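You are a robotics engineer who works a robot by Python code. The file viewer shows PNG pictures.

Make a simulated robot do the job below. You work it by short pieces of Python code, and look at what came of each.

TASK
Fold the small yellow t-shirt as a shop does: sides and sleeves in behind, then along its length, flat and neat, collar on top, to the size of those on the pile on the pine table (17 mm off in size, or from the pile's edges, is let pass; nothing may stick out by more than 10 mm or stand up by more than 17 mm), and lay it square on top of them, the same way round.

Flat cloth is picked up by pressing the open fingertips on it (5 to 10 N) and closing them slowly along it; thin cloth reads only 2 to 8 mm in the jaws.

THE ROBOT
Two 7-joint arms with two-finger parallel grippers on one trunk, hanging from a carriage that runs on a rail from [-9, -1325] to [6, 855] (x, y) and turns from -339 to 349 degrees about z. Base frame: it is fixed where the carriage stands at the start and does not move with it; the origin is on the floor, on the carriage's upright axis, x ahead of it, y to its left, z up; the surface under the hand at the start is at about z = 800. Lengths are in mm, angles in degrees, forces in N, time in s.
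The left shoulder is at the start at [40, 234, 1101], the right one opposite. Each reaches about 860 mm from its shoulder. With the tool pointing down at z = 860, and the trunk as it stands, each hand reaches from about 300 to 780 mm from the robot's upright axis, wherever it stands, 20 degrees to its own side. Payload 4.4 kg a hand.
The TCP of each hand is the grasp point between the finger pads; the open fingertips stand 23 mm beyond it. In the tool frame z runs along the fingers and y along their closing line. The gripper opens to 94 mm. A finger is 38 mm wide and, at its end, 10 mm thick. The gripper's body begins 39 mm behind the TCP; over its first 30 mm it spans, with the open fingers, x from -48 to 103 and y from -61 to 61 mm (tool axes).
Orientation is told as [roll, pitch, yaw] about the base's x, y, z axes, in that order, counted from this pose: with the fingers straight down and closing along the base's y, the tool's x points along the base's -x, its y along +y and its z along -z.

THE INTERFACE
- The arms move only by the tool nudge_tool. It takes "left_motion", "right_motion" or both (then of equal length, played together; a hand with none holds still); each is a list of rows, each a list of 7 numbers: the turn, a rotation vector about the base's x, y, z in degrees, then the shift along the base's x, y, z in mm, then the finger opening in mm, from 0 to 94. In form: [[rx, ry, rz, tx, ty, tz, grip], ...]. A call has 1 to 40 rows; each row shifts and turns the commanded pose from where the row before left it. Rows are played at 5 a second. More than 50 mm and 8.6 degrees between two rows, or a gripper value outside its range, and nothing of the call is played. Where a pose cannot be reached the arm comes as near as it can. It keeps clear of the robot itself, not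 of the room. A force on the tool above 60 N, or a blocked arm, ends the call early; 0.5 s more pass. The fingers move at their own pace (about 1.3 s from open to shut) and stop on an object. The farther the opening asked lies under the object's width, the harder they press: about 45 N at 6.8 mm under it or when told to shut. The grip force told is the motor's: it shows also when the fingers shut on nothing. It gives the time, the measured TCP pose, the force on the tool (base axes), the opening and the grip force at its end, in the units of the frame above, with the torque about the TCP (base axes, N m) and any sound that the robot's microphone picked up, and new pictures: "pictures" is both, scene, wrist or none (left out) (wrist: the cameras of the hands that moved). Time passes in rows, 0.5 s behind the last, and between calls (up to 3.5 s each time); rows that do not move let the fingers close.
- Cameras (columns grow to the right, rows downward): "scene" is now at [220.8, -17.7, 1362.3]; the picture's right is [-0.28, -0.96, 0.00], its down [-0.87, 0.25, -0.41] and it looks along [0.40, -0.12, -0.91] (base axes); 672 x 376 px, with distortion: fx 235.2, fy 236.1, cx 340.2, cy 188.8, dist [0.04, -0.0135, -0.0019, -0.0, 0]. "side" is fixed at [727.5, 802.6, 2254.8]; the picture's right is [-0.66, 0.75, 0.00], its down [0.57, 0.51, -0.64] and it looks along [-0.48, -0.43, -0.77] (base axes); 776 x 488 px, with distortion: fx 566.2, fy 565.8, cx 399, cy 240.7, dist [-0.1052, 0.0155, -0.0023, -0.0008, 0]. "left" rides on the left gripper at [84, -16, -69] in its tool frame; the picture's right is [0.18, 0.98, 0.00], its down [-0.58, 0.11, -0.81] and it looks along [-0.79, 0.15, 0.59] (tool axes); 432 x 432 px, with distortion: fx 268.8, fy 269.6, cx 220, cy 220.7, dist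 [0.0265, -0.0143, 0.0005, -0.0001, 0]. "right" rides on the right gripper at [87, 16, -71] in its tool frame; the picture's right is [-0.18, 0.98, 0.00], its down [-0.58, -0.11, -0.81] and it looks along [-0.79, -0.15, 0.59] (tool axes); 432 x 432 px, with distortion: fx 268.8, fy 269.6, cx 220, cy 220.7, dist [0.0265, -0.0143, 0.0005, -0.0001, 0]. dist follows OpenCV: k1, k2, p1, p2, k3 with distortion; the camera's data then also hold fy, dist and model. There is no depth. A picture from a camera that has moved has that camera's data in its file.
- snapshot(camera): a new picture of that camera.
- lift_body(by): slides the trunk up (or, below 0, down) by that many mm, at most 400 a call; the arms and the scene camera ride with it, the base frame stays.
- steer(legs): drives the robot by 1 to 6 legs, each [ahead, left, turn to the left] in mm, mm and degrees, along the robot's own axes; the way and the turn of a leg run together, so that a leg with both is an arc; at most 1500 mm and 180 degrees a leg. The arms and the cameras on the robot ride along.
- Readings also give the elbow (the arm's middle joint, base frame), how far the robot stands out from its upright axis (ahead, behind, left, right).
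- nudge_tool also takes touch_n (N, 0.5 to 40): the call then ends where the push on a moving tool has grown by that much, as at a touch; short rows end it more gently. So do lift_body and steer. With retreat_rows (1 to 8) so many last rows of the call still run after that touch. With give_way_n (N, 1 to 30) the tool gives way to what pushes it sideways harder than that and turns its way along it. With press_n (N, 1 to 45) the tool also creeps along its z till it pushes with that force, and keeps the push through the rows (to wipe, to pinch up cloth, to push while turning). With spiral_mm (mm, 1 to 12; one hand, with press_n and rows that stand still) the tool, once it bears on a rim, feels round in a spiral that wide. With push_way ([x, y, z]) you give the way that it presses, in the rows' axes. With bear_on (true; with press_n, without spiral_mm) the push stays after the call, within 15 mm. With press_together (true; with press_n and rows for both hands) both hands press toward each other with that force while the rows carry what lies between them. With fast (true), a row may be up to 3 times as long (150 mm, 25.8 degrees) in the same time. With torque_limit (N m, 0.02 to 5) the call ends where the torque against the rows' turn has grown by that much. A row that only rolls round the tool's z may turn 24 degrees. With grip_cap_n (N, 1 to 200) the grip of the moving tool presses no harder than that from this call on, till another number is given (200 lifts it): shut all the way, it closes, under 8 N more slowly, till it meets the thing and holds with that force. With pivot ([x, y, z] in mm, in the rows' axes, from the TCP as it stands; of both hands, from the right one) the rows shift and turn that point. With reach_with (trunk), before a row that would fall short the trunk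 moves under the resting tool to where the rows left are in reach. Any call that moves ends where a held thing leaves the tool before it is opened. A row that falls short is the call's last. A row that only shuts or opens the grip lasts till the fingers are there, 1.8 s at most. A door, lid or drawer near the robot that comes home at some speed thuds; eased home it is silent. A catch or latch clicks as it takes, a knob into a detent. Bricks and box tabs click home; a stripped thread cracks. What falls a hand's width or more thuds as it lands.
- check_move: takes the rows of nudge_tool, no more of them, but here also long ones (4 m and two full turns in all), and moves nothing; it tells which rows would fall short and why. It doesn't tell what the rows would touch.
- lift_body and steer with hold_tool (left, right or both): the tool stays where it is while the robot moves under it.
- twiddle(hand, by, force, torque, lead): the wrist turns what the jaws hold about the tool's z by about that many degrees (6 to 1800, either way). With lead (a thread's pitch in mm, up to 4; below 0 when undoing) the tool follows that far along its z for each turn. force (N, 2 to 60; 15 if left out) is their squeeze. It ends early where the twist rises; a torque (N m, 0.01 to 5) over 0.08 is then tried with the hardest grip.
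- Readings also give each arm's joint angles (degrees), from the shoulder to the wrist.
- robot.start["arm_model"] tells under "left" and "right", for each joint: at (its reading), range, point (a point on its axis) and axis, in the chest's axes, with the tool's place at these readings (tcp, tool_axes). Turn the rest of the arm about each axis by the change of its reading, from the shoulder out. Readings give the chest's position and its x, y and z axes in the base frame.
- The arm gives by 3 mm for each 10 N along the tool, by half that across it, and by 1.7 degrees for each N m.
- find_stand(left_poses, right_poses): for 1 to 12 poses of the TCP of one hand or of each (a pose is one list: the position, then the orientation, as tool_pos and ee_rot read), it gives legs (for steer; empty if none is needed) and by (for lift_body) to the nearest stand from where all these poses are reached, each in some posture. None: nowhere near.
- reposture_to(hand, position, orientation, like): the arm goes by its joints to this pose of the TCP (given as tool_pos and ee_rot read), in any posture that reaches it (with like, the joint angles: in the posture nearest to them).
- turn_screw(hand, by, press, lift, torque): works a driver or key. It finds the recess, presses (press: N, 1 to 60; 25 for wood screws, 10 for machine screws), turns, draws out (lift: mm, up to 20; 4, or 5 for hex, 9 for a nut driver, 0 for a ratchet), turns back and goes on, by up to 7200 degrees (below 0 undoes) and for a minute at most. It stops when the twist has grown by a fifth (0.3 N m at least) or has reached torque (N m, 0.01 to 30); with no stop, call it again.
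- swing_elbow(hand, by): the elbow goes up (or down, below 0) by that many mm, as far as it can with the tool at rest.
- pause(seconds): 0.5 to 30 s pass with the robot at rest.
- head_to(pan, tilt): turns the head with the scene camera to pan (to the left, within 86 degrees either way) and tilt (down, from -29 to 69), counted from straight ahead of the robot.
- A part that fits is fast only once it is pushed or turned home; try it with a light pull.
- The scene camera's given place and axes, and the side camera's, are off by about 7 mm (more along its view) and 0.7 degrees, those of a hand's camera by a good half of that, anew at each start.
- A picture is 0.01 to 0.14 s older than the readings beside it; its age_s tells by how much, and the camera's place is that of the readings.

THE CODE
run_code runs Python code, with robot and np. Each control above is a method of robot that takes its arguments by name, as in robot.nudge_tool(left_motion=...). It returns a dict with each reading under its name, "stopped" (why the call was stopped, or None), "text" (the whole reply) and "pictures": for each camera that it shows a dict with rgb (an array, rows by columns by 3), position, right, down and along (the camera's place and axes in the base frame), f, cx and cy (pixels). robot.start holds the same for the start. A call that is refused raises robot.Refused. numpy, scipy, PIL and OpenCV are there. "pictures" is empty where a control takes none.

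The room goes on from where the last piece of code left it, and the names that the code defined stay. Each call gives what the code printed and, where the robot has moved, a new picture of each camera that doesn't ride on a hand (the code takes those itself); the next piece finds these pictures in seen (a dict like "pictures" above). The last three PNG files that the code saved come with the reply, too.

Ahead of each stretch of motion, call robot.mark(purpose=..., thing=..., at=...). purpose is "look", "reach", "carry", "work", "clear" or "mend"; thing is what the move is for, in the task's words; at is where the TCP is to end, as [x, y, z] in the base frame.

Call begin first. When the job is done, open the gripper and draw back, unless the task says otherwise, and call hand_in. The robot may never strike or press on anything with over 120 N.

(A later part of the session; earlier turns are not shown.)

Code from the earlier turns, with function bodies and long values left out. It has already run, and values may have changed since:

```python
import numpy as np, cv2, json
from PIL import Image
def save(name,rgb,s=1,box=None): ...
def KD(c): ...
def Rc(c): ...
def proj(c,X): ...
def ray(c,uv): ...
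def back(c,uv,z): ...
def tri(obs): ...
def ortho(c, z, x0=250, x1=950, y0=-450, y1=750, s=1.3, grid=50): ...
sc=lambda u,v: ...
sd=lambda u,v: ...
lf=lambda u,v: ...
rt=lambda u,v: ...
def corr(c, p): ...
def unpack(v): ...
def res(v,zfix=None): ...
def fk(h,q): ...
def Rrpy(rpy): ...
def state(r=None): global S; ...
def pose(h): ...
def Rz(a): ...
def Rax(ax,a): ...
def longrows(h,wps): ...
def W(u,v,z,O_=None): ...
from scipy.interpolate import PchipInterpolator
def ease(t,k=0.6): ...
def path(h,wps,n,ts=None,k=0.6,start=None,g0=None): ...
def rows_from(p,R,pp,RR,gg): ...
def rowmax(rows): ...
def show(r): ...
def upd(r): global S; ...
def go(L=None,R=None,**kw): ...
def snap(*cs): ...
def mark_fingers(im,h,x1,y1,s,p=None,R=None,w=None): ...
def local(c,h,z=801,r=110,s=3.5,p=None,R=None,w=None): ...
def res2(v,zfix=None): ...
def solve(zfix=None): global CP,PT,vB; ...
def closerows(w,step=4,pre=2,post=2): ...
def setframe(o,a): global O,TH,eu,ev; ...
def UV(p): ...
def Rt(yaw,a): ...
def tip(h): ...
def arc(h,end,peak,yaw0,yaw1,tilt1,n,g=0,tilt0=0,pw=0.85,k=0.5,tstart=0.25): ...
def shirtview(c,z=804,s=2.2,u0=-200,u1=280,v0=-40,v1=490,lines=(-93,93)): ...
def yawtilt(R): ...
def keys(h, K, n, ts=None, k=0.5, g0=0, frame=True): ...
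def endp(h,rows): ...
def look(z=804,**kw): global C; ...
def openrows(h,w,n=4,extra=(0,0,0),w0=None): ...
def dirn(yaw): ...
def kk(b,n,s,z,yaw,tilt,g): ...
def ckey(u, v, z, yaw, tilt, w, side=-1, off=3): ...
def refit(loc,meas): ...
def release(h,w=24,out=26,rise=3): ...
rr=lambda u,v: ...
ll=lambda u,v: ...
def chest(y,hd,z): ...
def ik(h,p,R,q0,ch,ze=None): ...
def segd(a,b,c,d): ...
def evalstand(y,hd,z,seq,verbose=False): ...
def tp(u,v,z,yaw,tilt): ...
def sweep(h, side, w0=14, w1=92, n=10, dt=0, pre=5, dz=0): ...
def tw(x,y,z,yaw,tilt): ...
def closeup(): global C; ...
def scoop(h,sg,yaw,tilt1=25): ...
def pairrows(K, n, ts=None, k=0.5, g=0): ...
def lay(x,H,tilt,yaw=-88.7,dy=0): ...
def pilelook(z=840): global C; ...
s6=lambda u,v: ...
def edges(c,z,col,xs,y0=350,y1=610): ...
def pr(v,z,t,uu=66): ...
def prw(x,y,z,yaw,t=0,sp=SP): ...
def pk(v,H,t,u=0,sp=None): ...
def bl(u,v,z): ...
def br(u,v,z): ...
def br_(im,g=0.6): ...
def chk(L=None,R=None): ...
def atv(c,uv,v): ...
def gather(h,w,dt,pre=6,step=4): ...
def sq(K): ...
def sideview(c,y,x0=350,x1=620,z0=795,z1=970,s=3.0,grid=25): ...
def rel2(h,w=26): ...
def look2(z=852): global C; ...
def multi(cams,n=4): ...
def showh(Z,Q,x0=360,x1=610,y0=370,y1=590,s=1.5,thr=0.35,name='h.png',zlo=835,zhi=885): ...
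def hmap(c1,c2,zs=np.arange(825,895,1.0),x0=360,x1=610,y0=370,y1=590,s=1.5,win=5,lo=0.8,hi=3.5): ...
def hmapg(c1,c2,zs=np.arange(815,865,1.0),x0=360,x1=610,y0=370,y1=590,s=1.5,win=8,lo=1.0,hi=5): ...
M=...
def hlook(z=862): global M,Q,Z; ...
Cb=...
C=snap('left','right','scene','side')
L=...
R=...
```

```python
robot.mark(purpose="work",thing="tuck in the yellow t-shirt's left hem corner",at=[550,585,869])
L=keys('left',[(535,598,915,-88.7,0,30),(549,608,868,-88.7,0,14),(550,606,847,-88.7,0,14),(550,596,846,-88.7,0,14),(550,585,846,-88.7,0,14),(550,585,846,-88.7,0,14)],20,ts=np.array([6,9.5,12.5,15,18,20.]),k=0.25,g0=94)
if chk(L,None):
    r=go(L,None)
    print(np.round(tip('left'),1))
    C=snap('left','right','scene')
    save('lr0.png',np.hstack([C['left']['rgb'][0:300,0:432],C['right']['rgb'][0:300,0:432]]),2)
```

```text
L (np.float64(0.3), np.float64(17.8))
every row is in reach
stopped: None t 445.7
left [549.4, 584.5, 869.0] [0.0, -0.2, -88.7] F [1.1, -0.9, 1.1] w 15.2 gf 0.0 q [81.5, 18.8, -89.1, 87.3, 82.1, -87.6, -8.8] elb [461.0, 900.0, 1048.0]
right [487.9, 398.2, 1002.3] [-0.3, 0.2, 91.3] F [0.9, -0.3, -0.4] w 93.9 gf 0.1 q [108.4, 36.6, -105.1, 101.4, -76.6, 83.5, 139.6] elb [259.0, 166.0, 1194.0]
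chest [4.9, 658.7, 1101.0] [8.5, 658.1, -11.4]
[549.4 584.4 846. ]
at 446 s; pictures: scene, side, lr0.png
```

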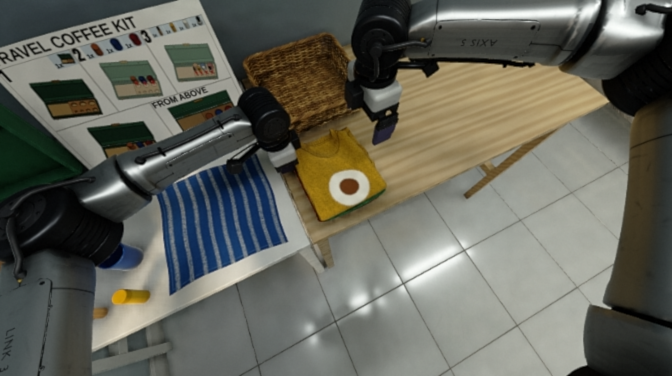

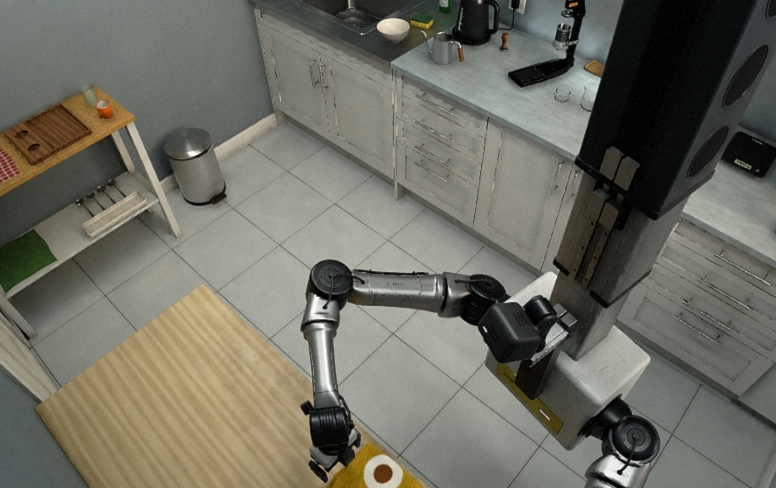

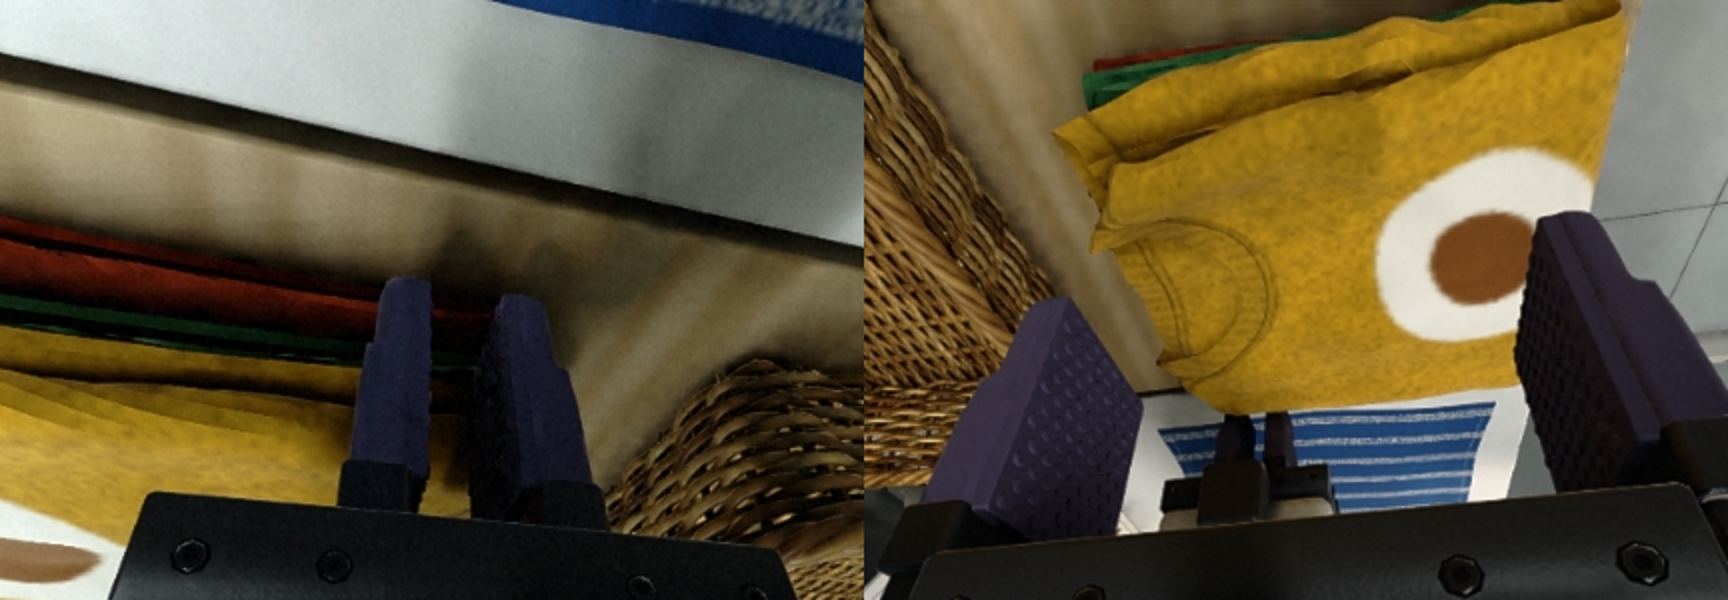

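```python
robot.mark(purpose="clear",thing="yellow t-shirt on the pile",at=[470,572,1043])
L=keys('left',[(549,599,850,-88.7,0,14),(535,600,905,-88.7,0,40),(470,572,1020,-88.7,0,94)],14,ts=np.array([3,7,14.]),k=0.4,g0=14)
R=keys('right',[(472,384,1020,91.3,0,94)],14,k=0.4,g0=94)
if chk(L,R):
    r=go(L,R)
    r=robot.pause(seconds=2); upd(r)
    hlook()
```

```text
L (np.float64(0.2), np.float64(21.3))
R (np.float64(0.2), np.float64(4.0))
every row is in reach
stopped: None t 449.0
left [470.4, 572.4, 1042.9] [0.0, 0.4, -88.5] F [0.8, -0.7, -0.1] w 93.9 gf 0.0 q [95.3, 17.6, -79.8, 99.5, 97.1, -101.1, 5.8] elb [463.0, 892.0, 1141.0]
right [472.4, 383.7, 1043.5] [0.1, 0.0, 91.3] F [0.2, 0.5, -0.9] w 93.9 gf 0.0 q [112.0, 39.4, -103.1, 102.8, -73.2, 87.6, 138.5] elb [240.0, 154.0, 1210.0]
chest [4.9, 658.7, 1101.3] [8.5, 658.1, -11.4]
[ 449.  664. 1119.] [ 458.  301. 1113.]
at 451 s; pictures: scene, side, h.png, o2.png, lr.png
```

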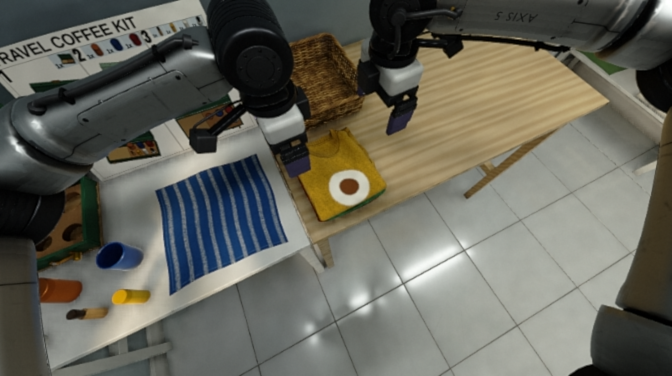

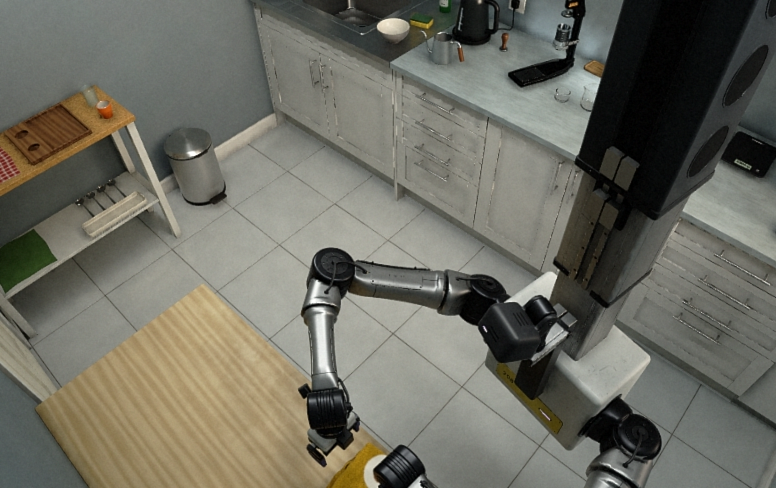

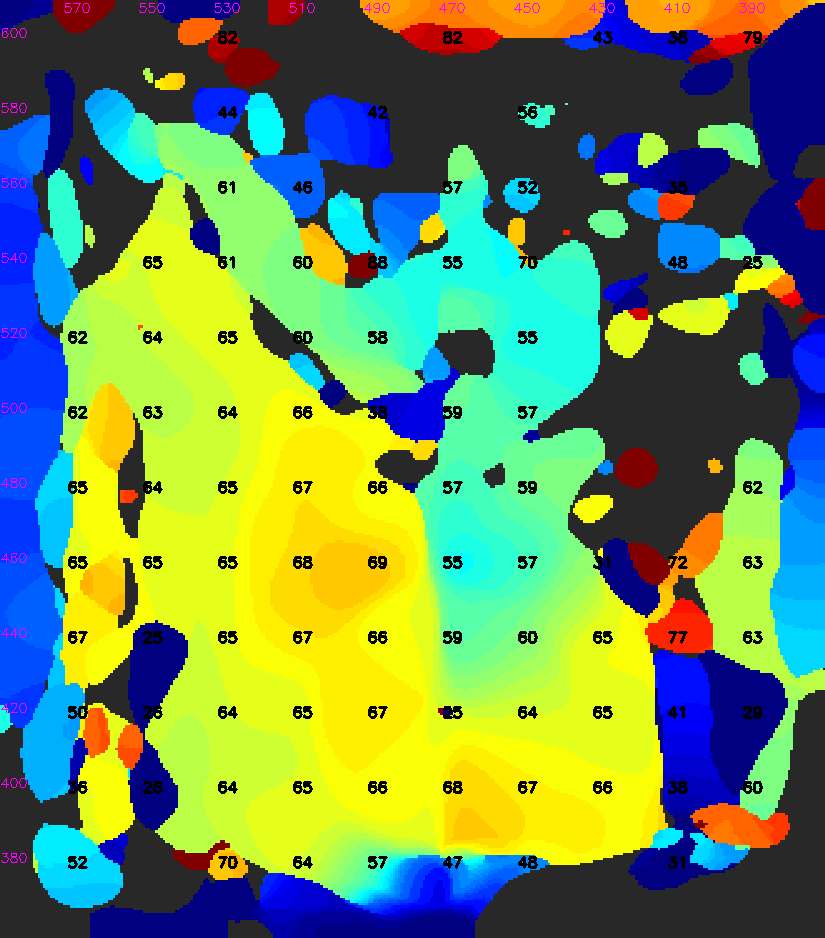

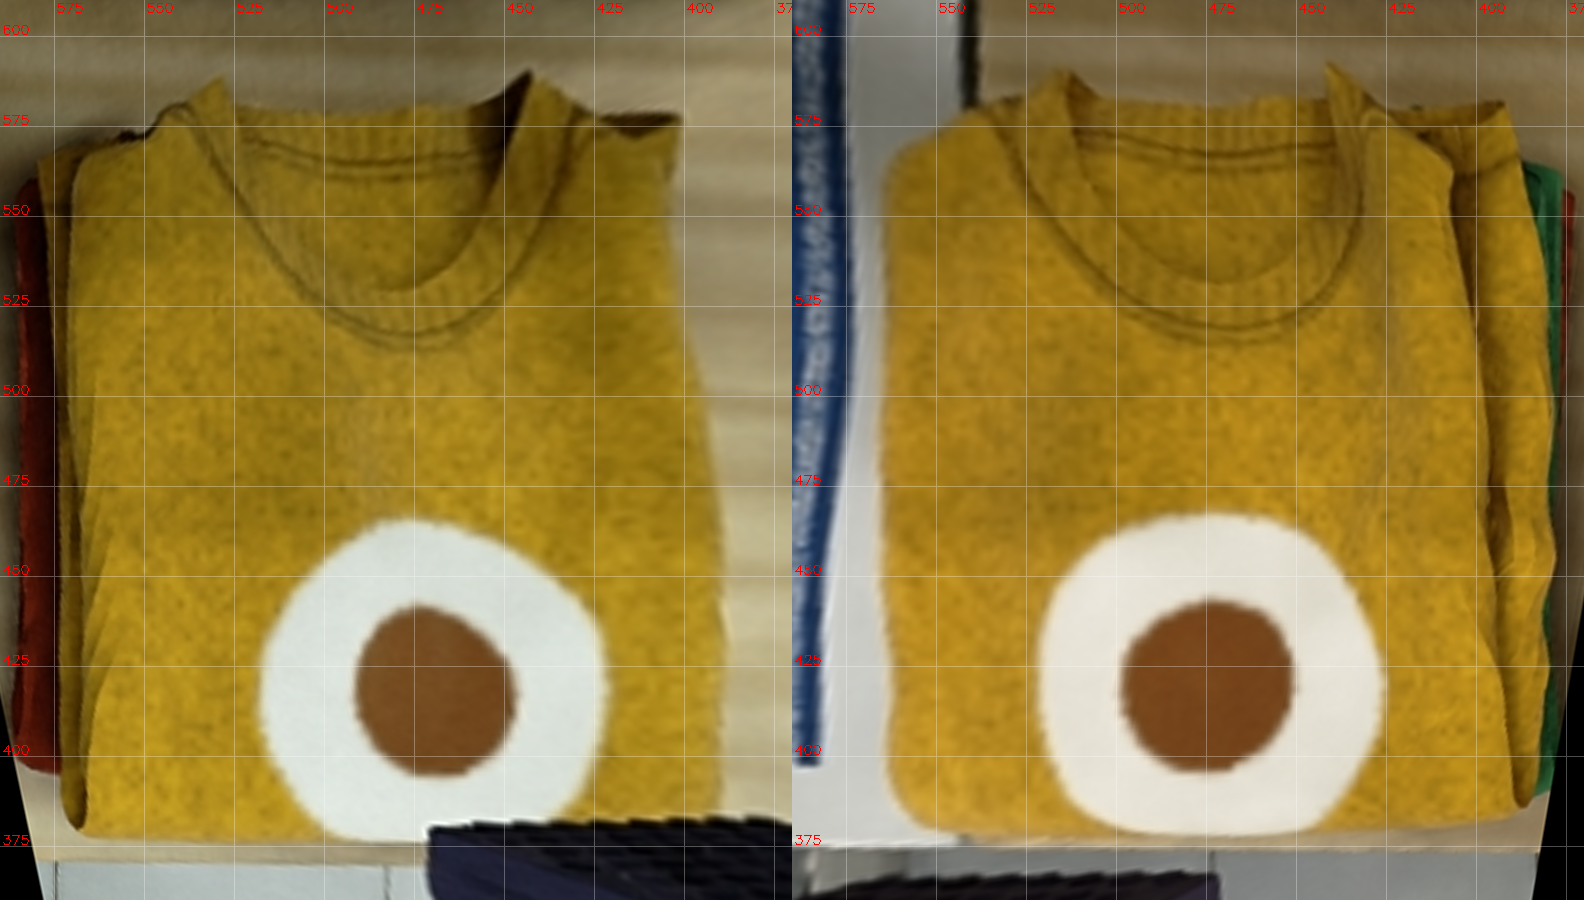

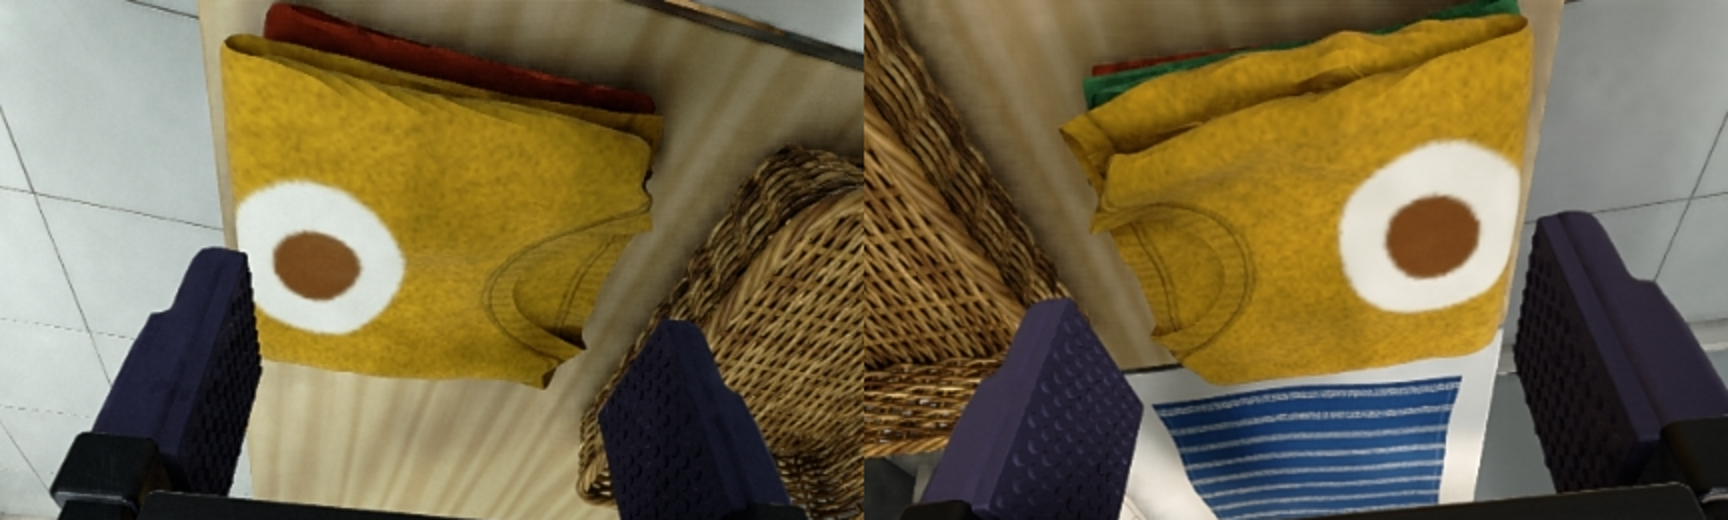

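```python
M_before=M
robot.mark(purpose="work",thing="centre the yellow t-shirt's top layer over the lower one",at=[517,423,877])
L=keys('left',[(508,552,925,-88.7,0,56),(516,548,878,-88.7,0,50),(516,548,855.5,-88.7,0,50)],14,ts=np.array([6.5,10,14.]),k=0.4,g0=94)
R=keys('right',[(510,428,925,91.3,0,56),(517,435,878,91.3,0,50),(517,435,854.5,91.3,0,50)],14,ts=np.array([6.5,10,14.]),k=0.4,g0=94)
if chk(L,R):
    r=go(L,R)
    Cb=snap('left','right','scene')
    a=np.array([0.12,0.18,0.2,0.2,0.18,0.12])
    r=go([[0,0,0,0,-6*x,0,50] for x in a],[[0,0,0,0,-12*x,0,50] for x in a])
    C=snap('left','right','scene')
    print(np.round(tip('left'),1),np.round(tip('right'),1))
    Image.fromarray(np.hstack([ortho(c['right'],858,420,600,365,465,4.2,10) for c in(Cb,C)]+[ortho(c['left'],858,420,600,500,595,4.2,10) for c in(Cb,C)])).save('o2.png')
    Image.fromarray(np.hstack([ortho(c['scene'],858,340,620,350,610,3,25) for c in(Cb,C)])).save('o1.png')
```

```text
L (np.float64(0.3), np.float64(18.9))
R (np.float64(0.0), np.float64(18.9))
every row is in reach
stopped: None t 454.2
left [515.9, 547.7, 878.7] [-0.2, -0.2, -88.6] F [-1.1, -3.2, 3.8] w 50.5 gf 0.1 q [82.3, 14.4, -89.3, 89.1, 82.8, -88.6, -2.6] elb [462.0, 871.0, 1052.0]
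right [516.8, 434.8, 877.8] [0.2, 0.1, 91.3] F [0.3, 0.1, 2.8] w 50.2 gf 0.1 q [96.5, 28.5, -109.3, 94.4, -85.1, 73.7, 141.6] elb [303.9, 204.0, 1130.0]
chest [5.0, 658.5, 1101.1] [8.5, 658.1, -11.4]
stopped: None t 456.1
left [515.8, 542.0, 878.9] [-0.1, -0.1, -88.6] F [0.4, -1.6, 3.6] w 50.5 gf 0.2 q [82.3, 13.4, -89.2, 88.1, 82.7, -88.7, -2.7] elb [462.0, 864.0, 1052.0]
right [517.1, 423.3, 878.1] [0.2, 0.0, 91.3] F [0.4, 2.7, 2.2] w 50.2 gf 0.1 q [96.6, 29.9, -109.4, 94.4, -85.1, 73.7, 140.3] elb [299.0, 197.0, 1130.0]
chest [5.1, 658.8, 1101.0] [8.5, 658.0, -11.4]
[515.8 542.  855.9] [517.  423.3 855.1]
at 456 s; pictures: scene, side, o2.png, o1.png
```

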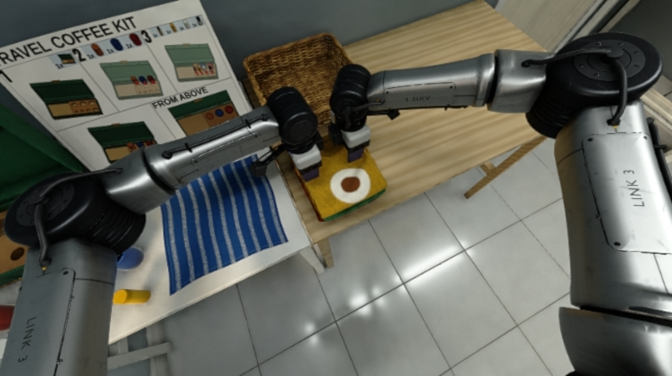

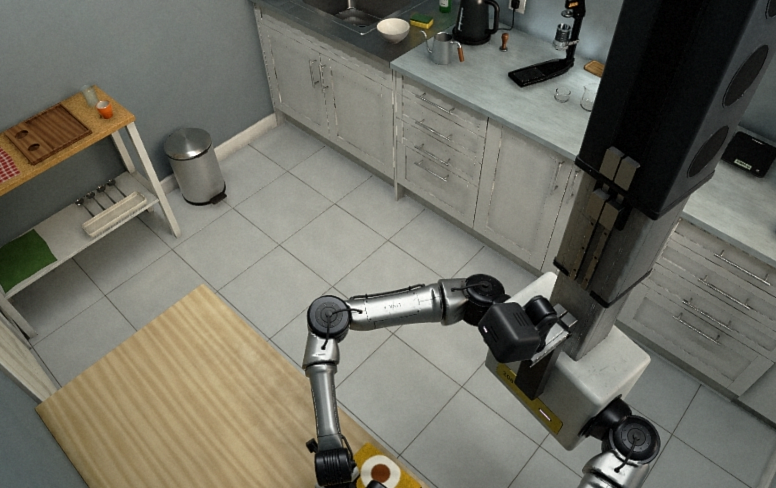

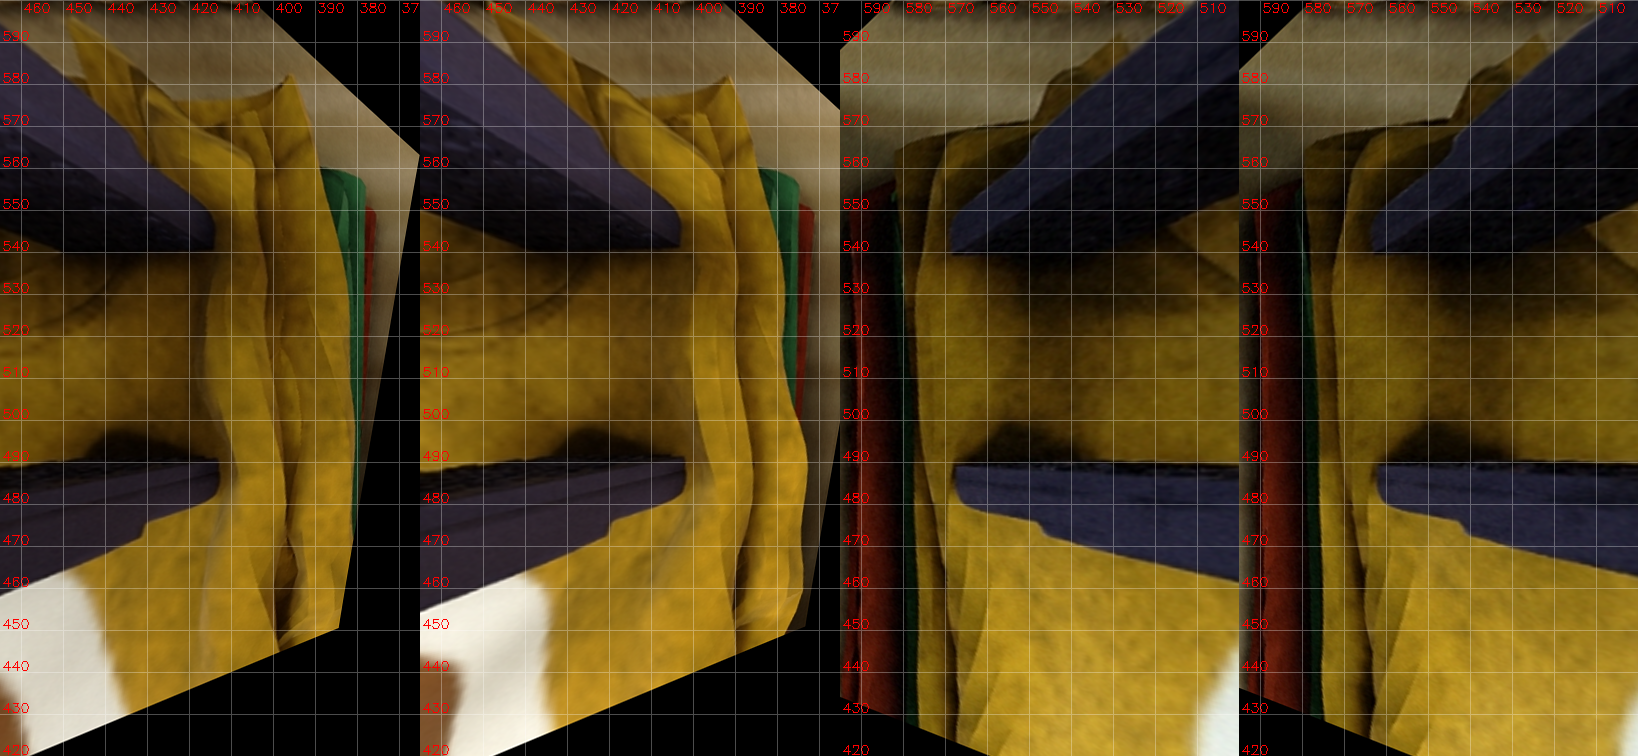

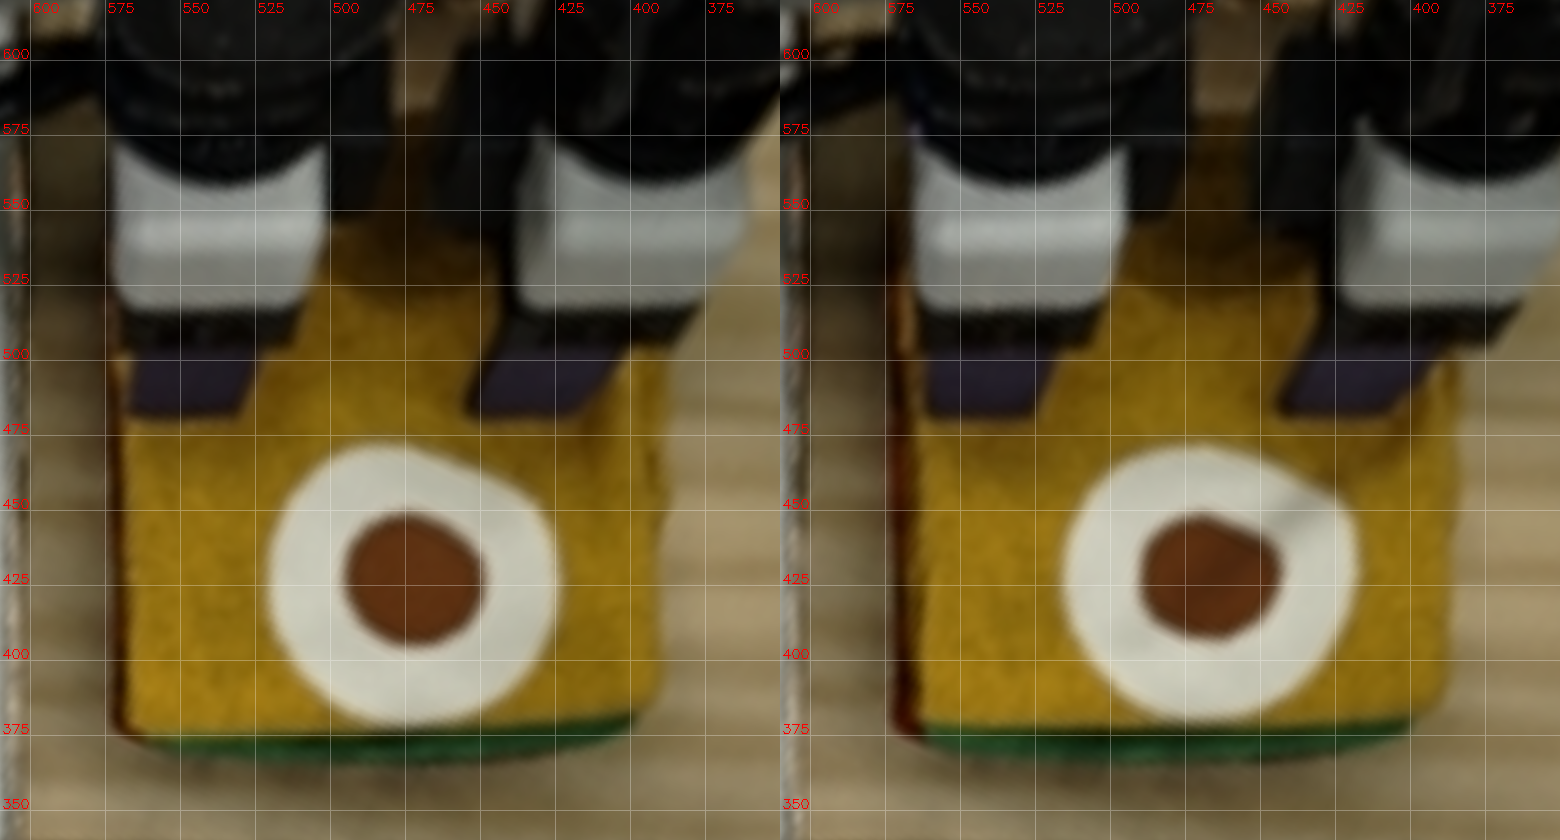

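```python
def keysP(h,K,n,ts,k=0.3,g0=14,yaw=91.3,a0=0):
    # K rows: x,y,z of the fingertips' leading (+y) corner, pitch about base x, grip
    p,R=pose(h); lead=tip(h)-19*R[:,0]
    A=np.vstack([np.r_[lead,a0,g0],np.array(K,float)]); ts=np.r_[0,ts]/ts[-1]
    B=PchipInterpolator(ts,A)(np.clip(ease(np.arange(1,n+1)/n,k),0,1))
    RR=[Rax([1,0,0],b[3])@Rt(yaw,0) for b in B]
    pp=[b[:3]+19*Q[:,0]-23*Q[:,2] for b,Q in zip(B,RR)]
    return rows_from(p,R,pp,RR,B[:,4])
robot.mark(purpose="work",thing="tuck in the yellow t-shirt's lower right fold",at=[478,369,862])
R=keysP('right',[(517,442,882,0,50),(497,395,890,9,26),(480,364,868,17,16),(478,365,846.5,18,16),(478,381,846,18,16),(478,394,846,18,16),(478,394,846,18,16)],24,np.array([3.5,7.5,11.5,15,18.5,22,24.]),k=0.2,g0=50)
if chk(None,R):
    r=go(None,R)
    print(np.round(tip('right')-19*pose('right')[1][:,0],1))
    C=snap('left','right','scene','side')
    save('lr0.png',np.hstack([C['left']['rgb'][0:300,0:432],C['right']['rgb'][0:300,0:432]]),2)
    Image.fromarray(np.hstack([ortho(C[c],858,340,620,350,610,3,25) for c in('scene','side')])).save('o1.png')
```

```text
R (np.float64(3.1), np.float64(18.5))
every row is in reach
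stopped: None t 461.3
left [515.7, 542.0, 878.7] [-0.1, -0.1, -88.6] F [1.3, -1.1, 3.7] w 50.5 gf 0.0 q [82.3, 13.5, -89.2, 88.1, 82.7, -88.6, -2.7] elb [462.0, 865.0, 1052.0]
right [478.6, 368.7, 861.1] [-0.7, -18.1, 91.5] F [1.6, -0.4, -1.0] w 15.2 gf 0.2 q [90.5, 45.7, -104.8, 100.3, -77.9, 63.7, 127.2] elb [228.0, 124.0, 1096.0]
chest [5.0, 658.7, 1101.5] [8.5, 658.1, -11.4]
[478.2 393.9 845.1]
at 461 s; pictures: scene, side, lr0.png, o1.png
```

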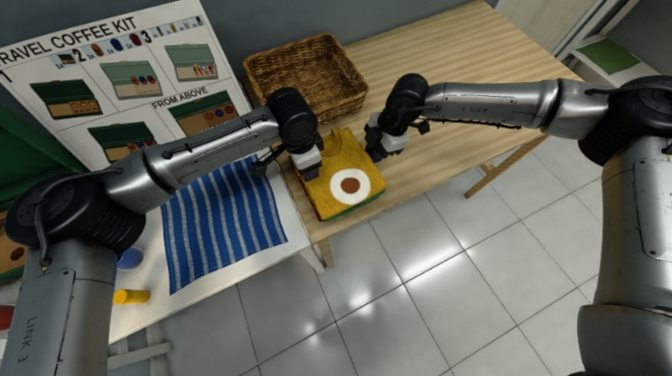

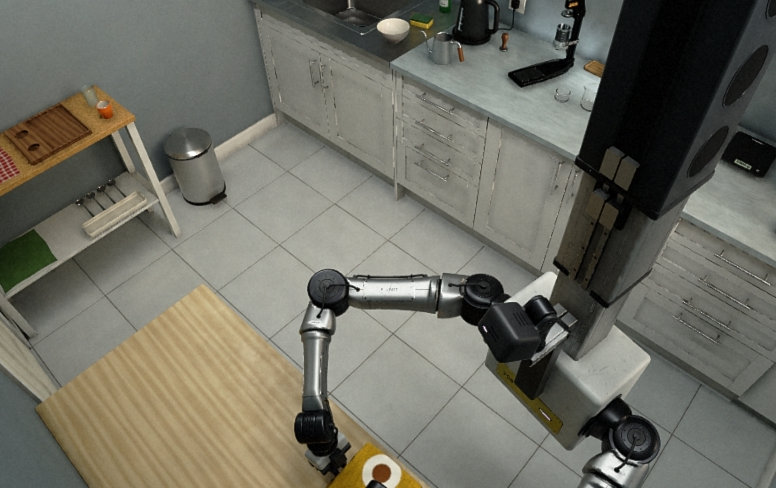

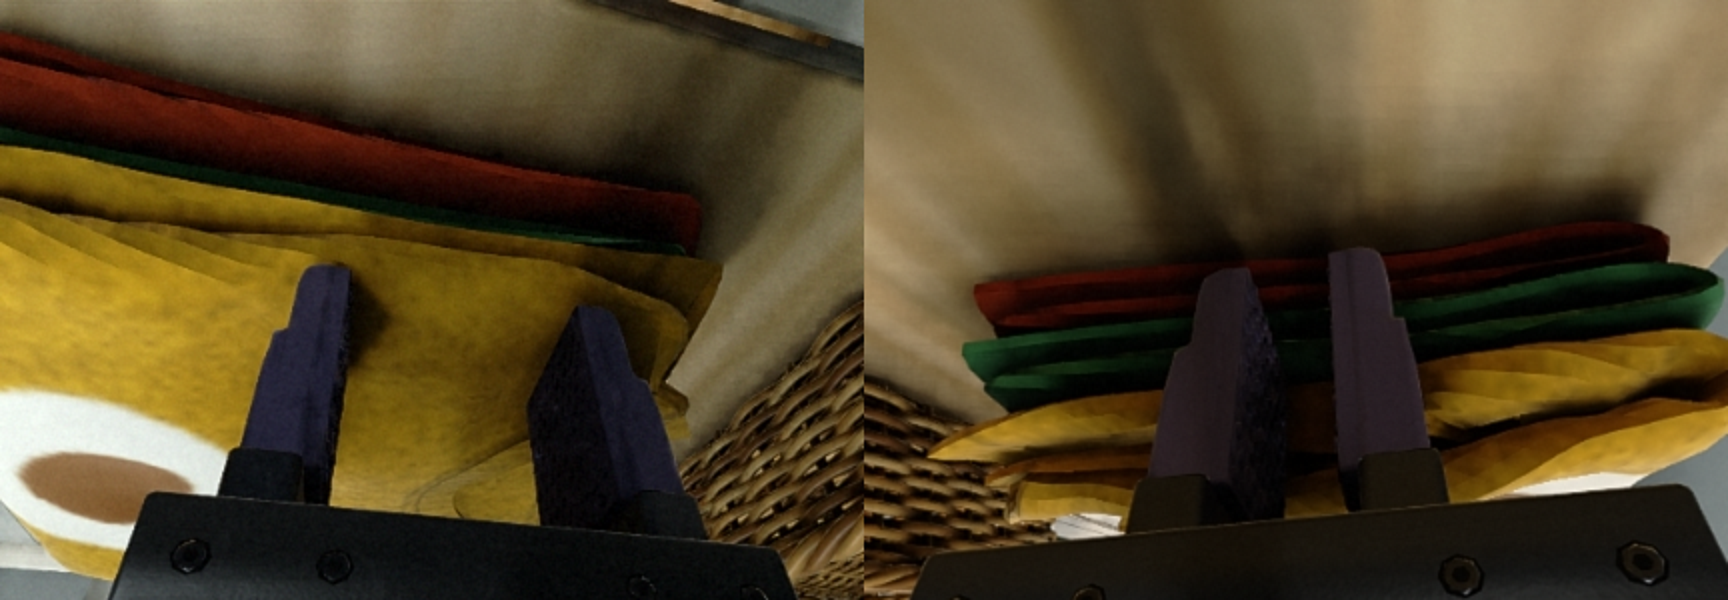

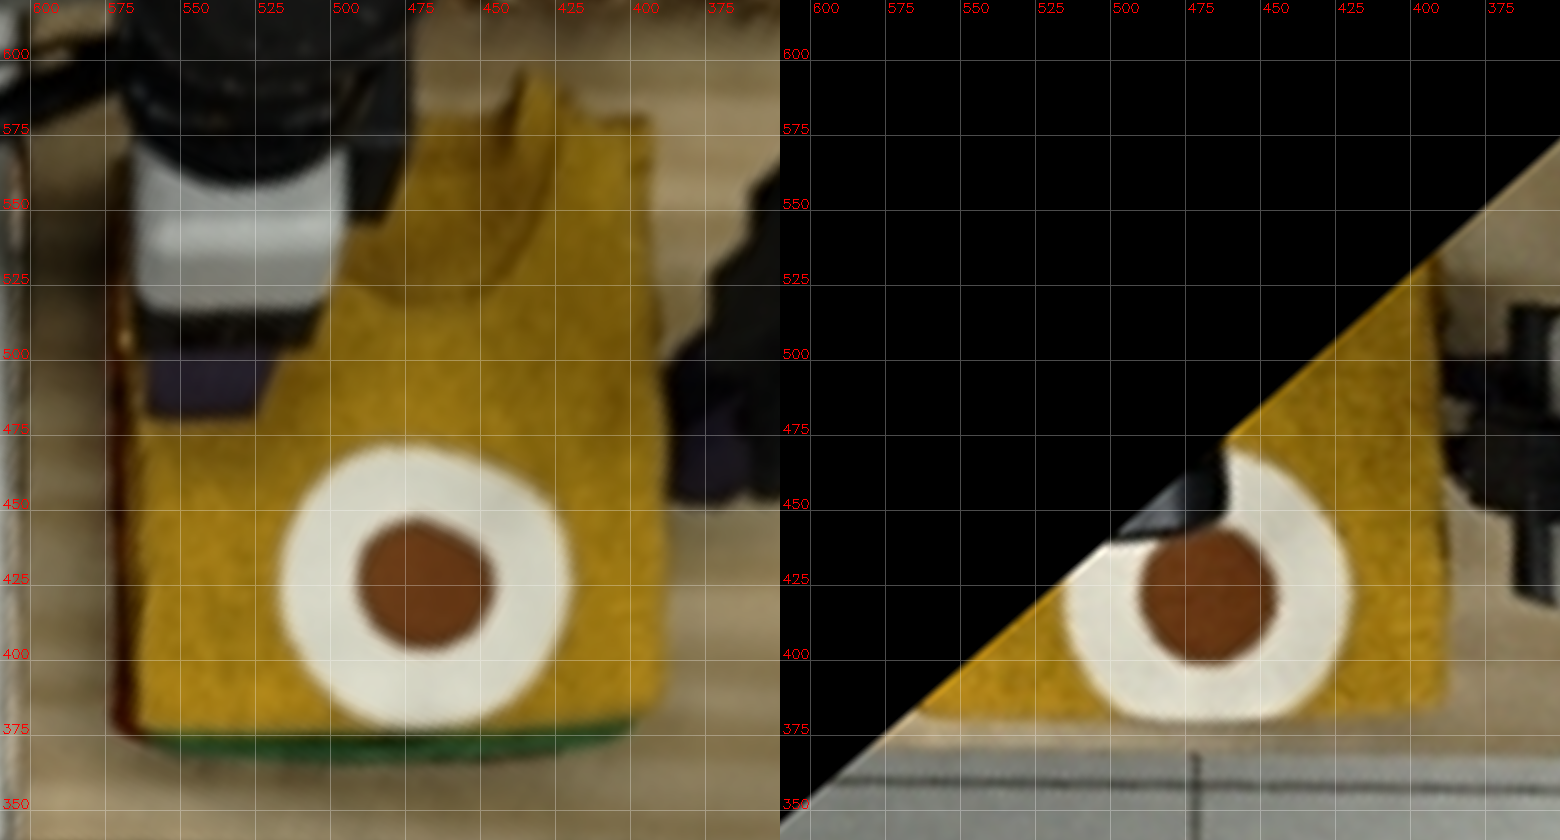

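```python
Image.fromarray(sideview(C['right'],391,360,610,790,890,6,10)).save('sv.png'); print(C['right']['position'])
Clow=C
robot.mark(purpose="clear",thing="yellow t-shirt on the pile",at=[470,572,1043])
R=keysP('right',[(478,376,848,18,16),(477,372,900,12,40),(472,403,1020,0,94)],15,np.array([3.5,7.5,15.]),k=0.4,g0=16,a0=18)
L=keys('left',[(516,542,860,-88.7,0,50),(512,545,900,-88.7,0,56),(470,572,1020,-88.7,0,94)],15,ts=np.array([3,7.5,15.]),k=0.4,g0=50)
if chk(L,R):
    r=go(L,R)
    r=robot.pause(seconds=2); upd(r)
    hlook()
```

```text
[463.74201419 268.03641259 901.46566204]
L (np.float64(0.1), np.float64(19.3))
R (np.float64(2.4), np.float64(21.2))
every row is in reach
stopped: None t 464.9
left [469.7, 571.6, 1042.7] [0.2, -0.4, -88.9] F [3.6, -3.6, 0.3] w 93.9 gf 0.0 q [95.1, 17.8, -79.4, 100.0, 96.7, -100.7, 5.6] elb [464.0, 893.0, 1139.0]
right [471.7, 384.1, 1043.4] [0.1, 0.3, 91.1] F [0.4, -0.7, 1.1] w 93.9 gf 0.1 q [111.9, 39.4, -102.7, 102.9, -73.4, 88.1, 139.0] elb [240.0, 155.0, 1209.0]
chest [4.9, 658.5, 1100.2] [8.5, 658.0, -11.4]
[ 448.  665. 1117.] [ 457.  301. 1113.]
at 467 s; pictures: scene, side, h.png, o2.png, lr.png
```

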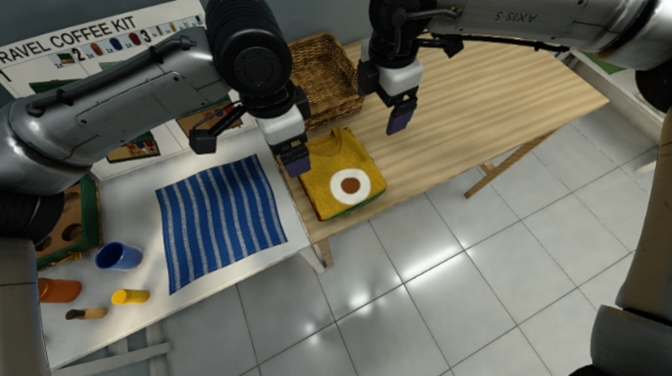

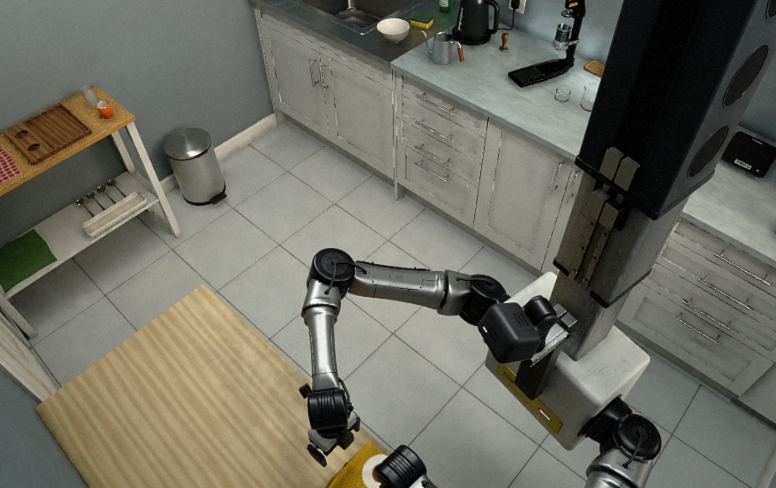

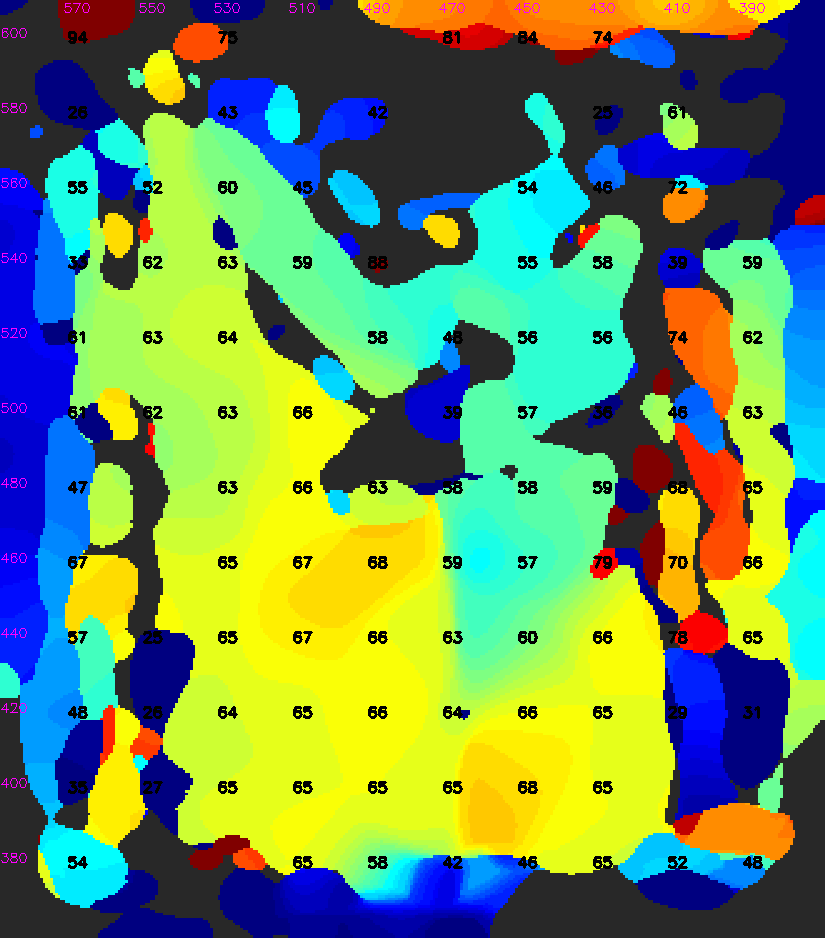

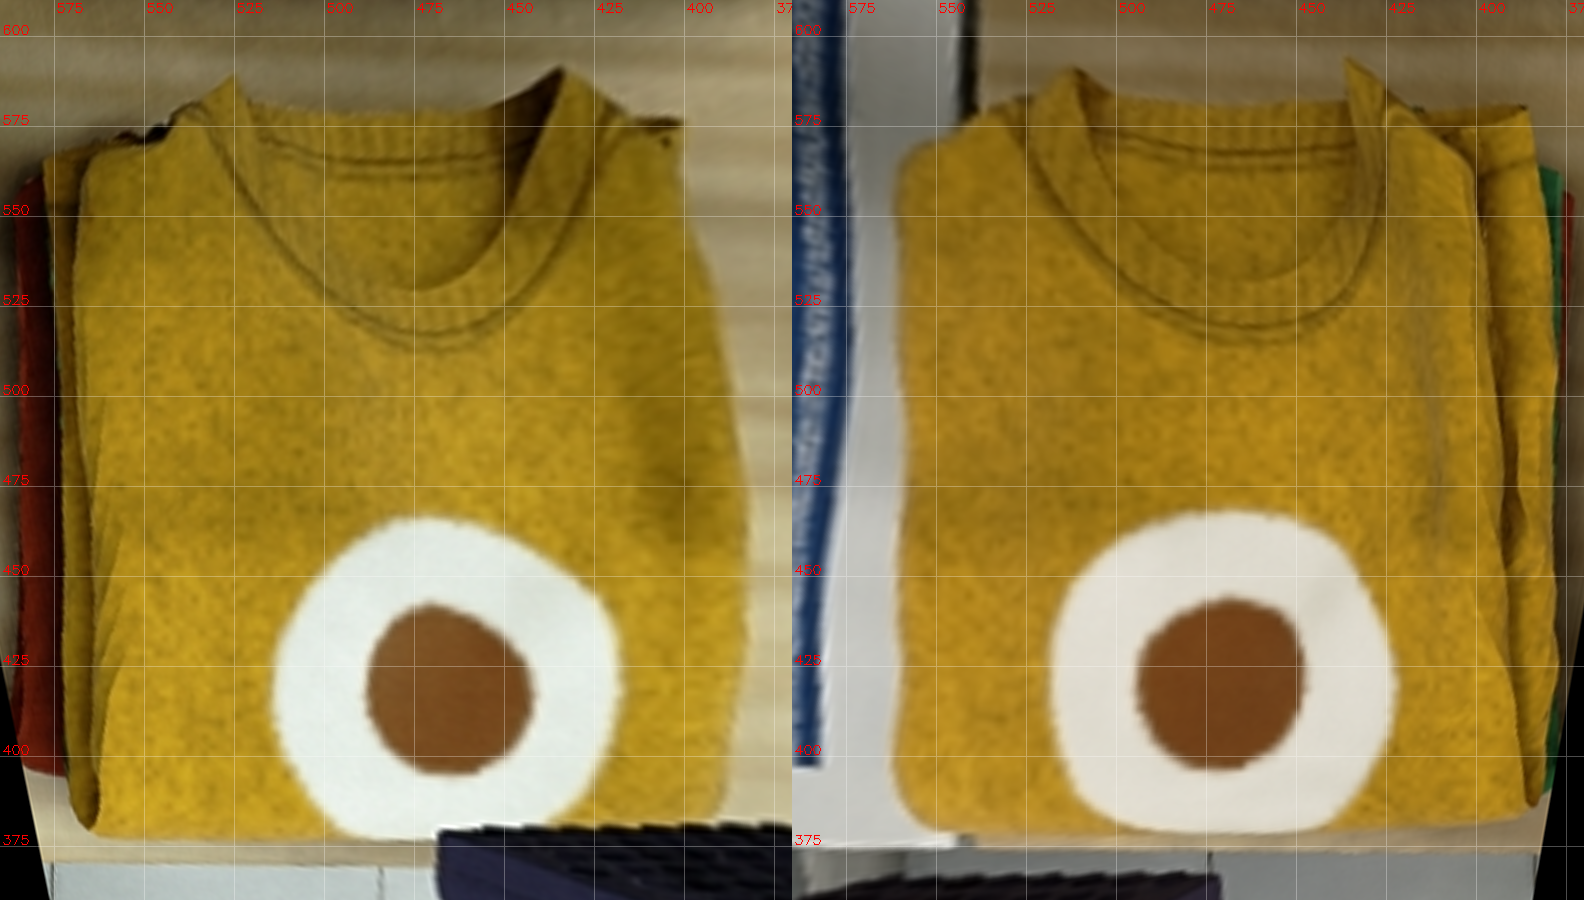

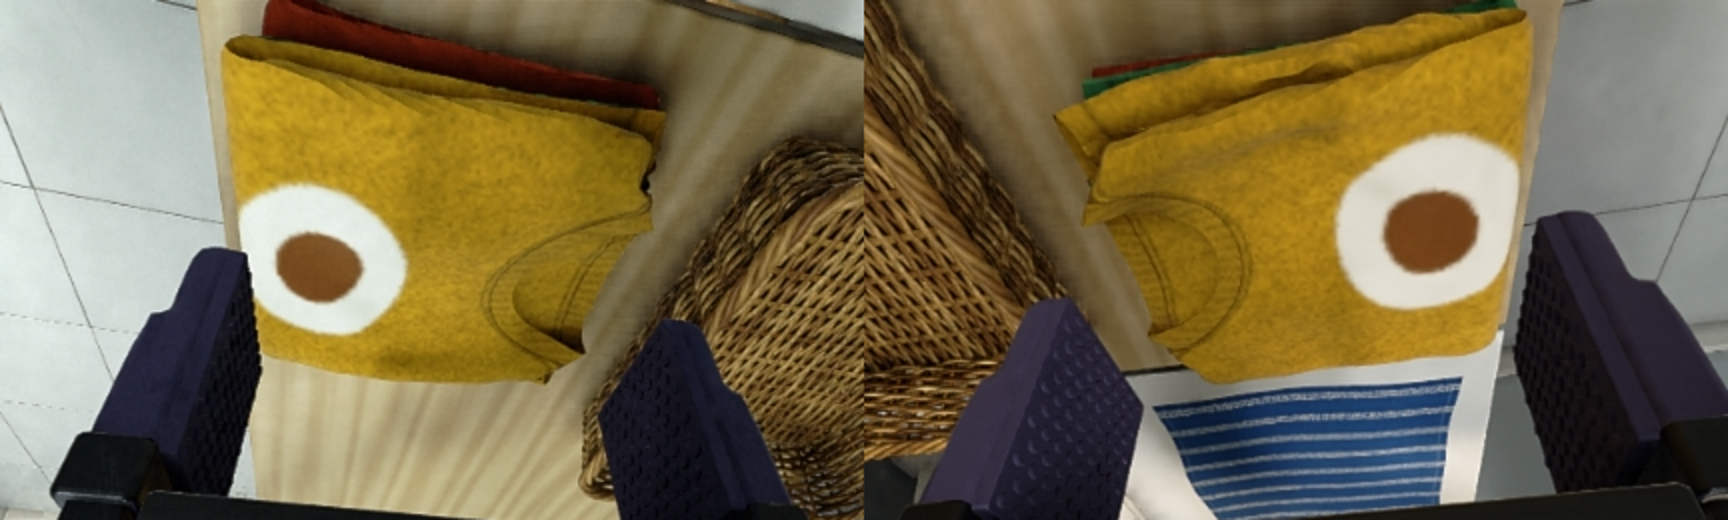

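Request:
hand_in()

```text
Handed in.
```

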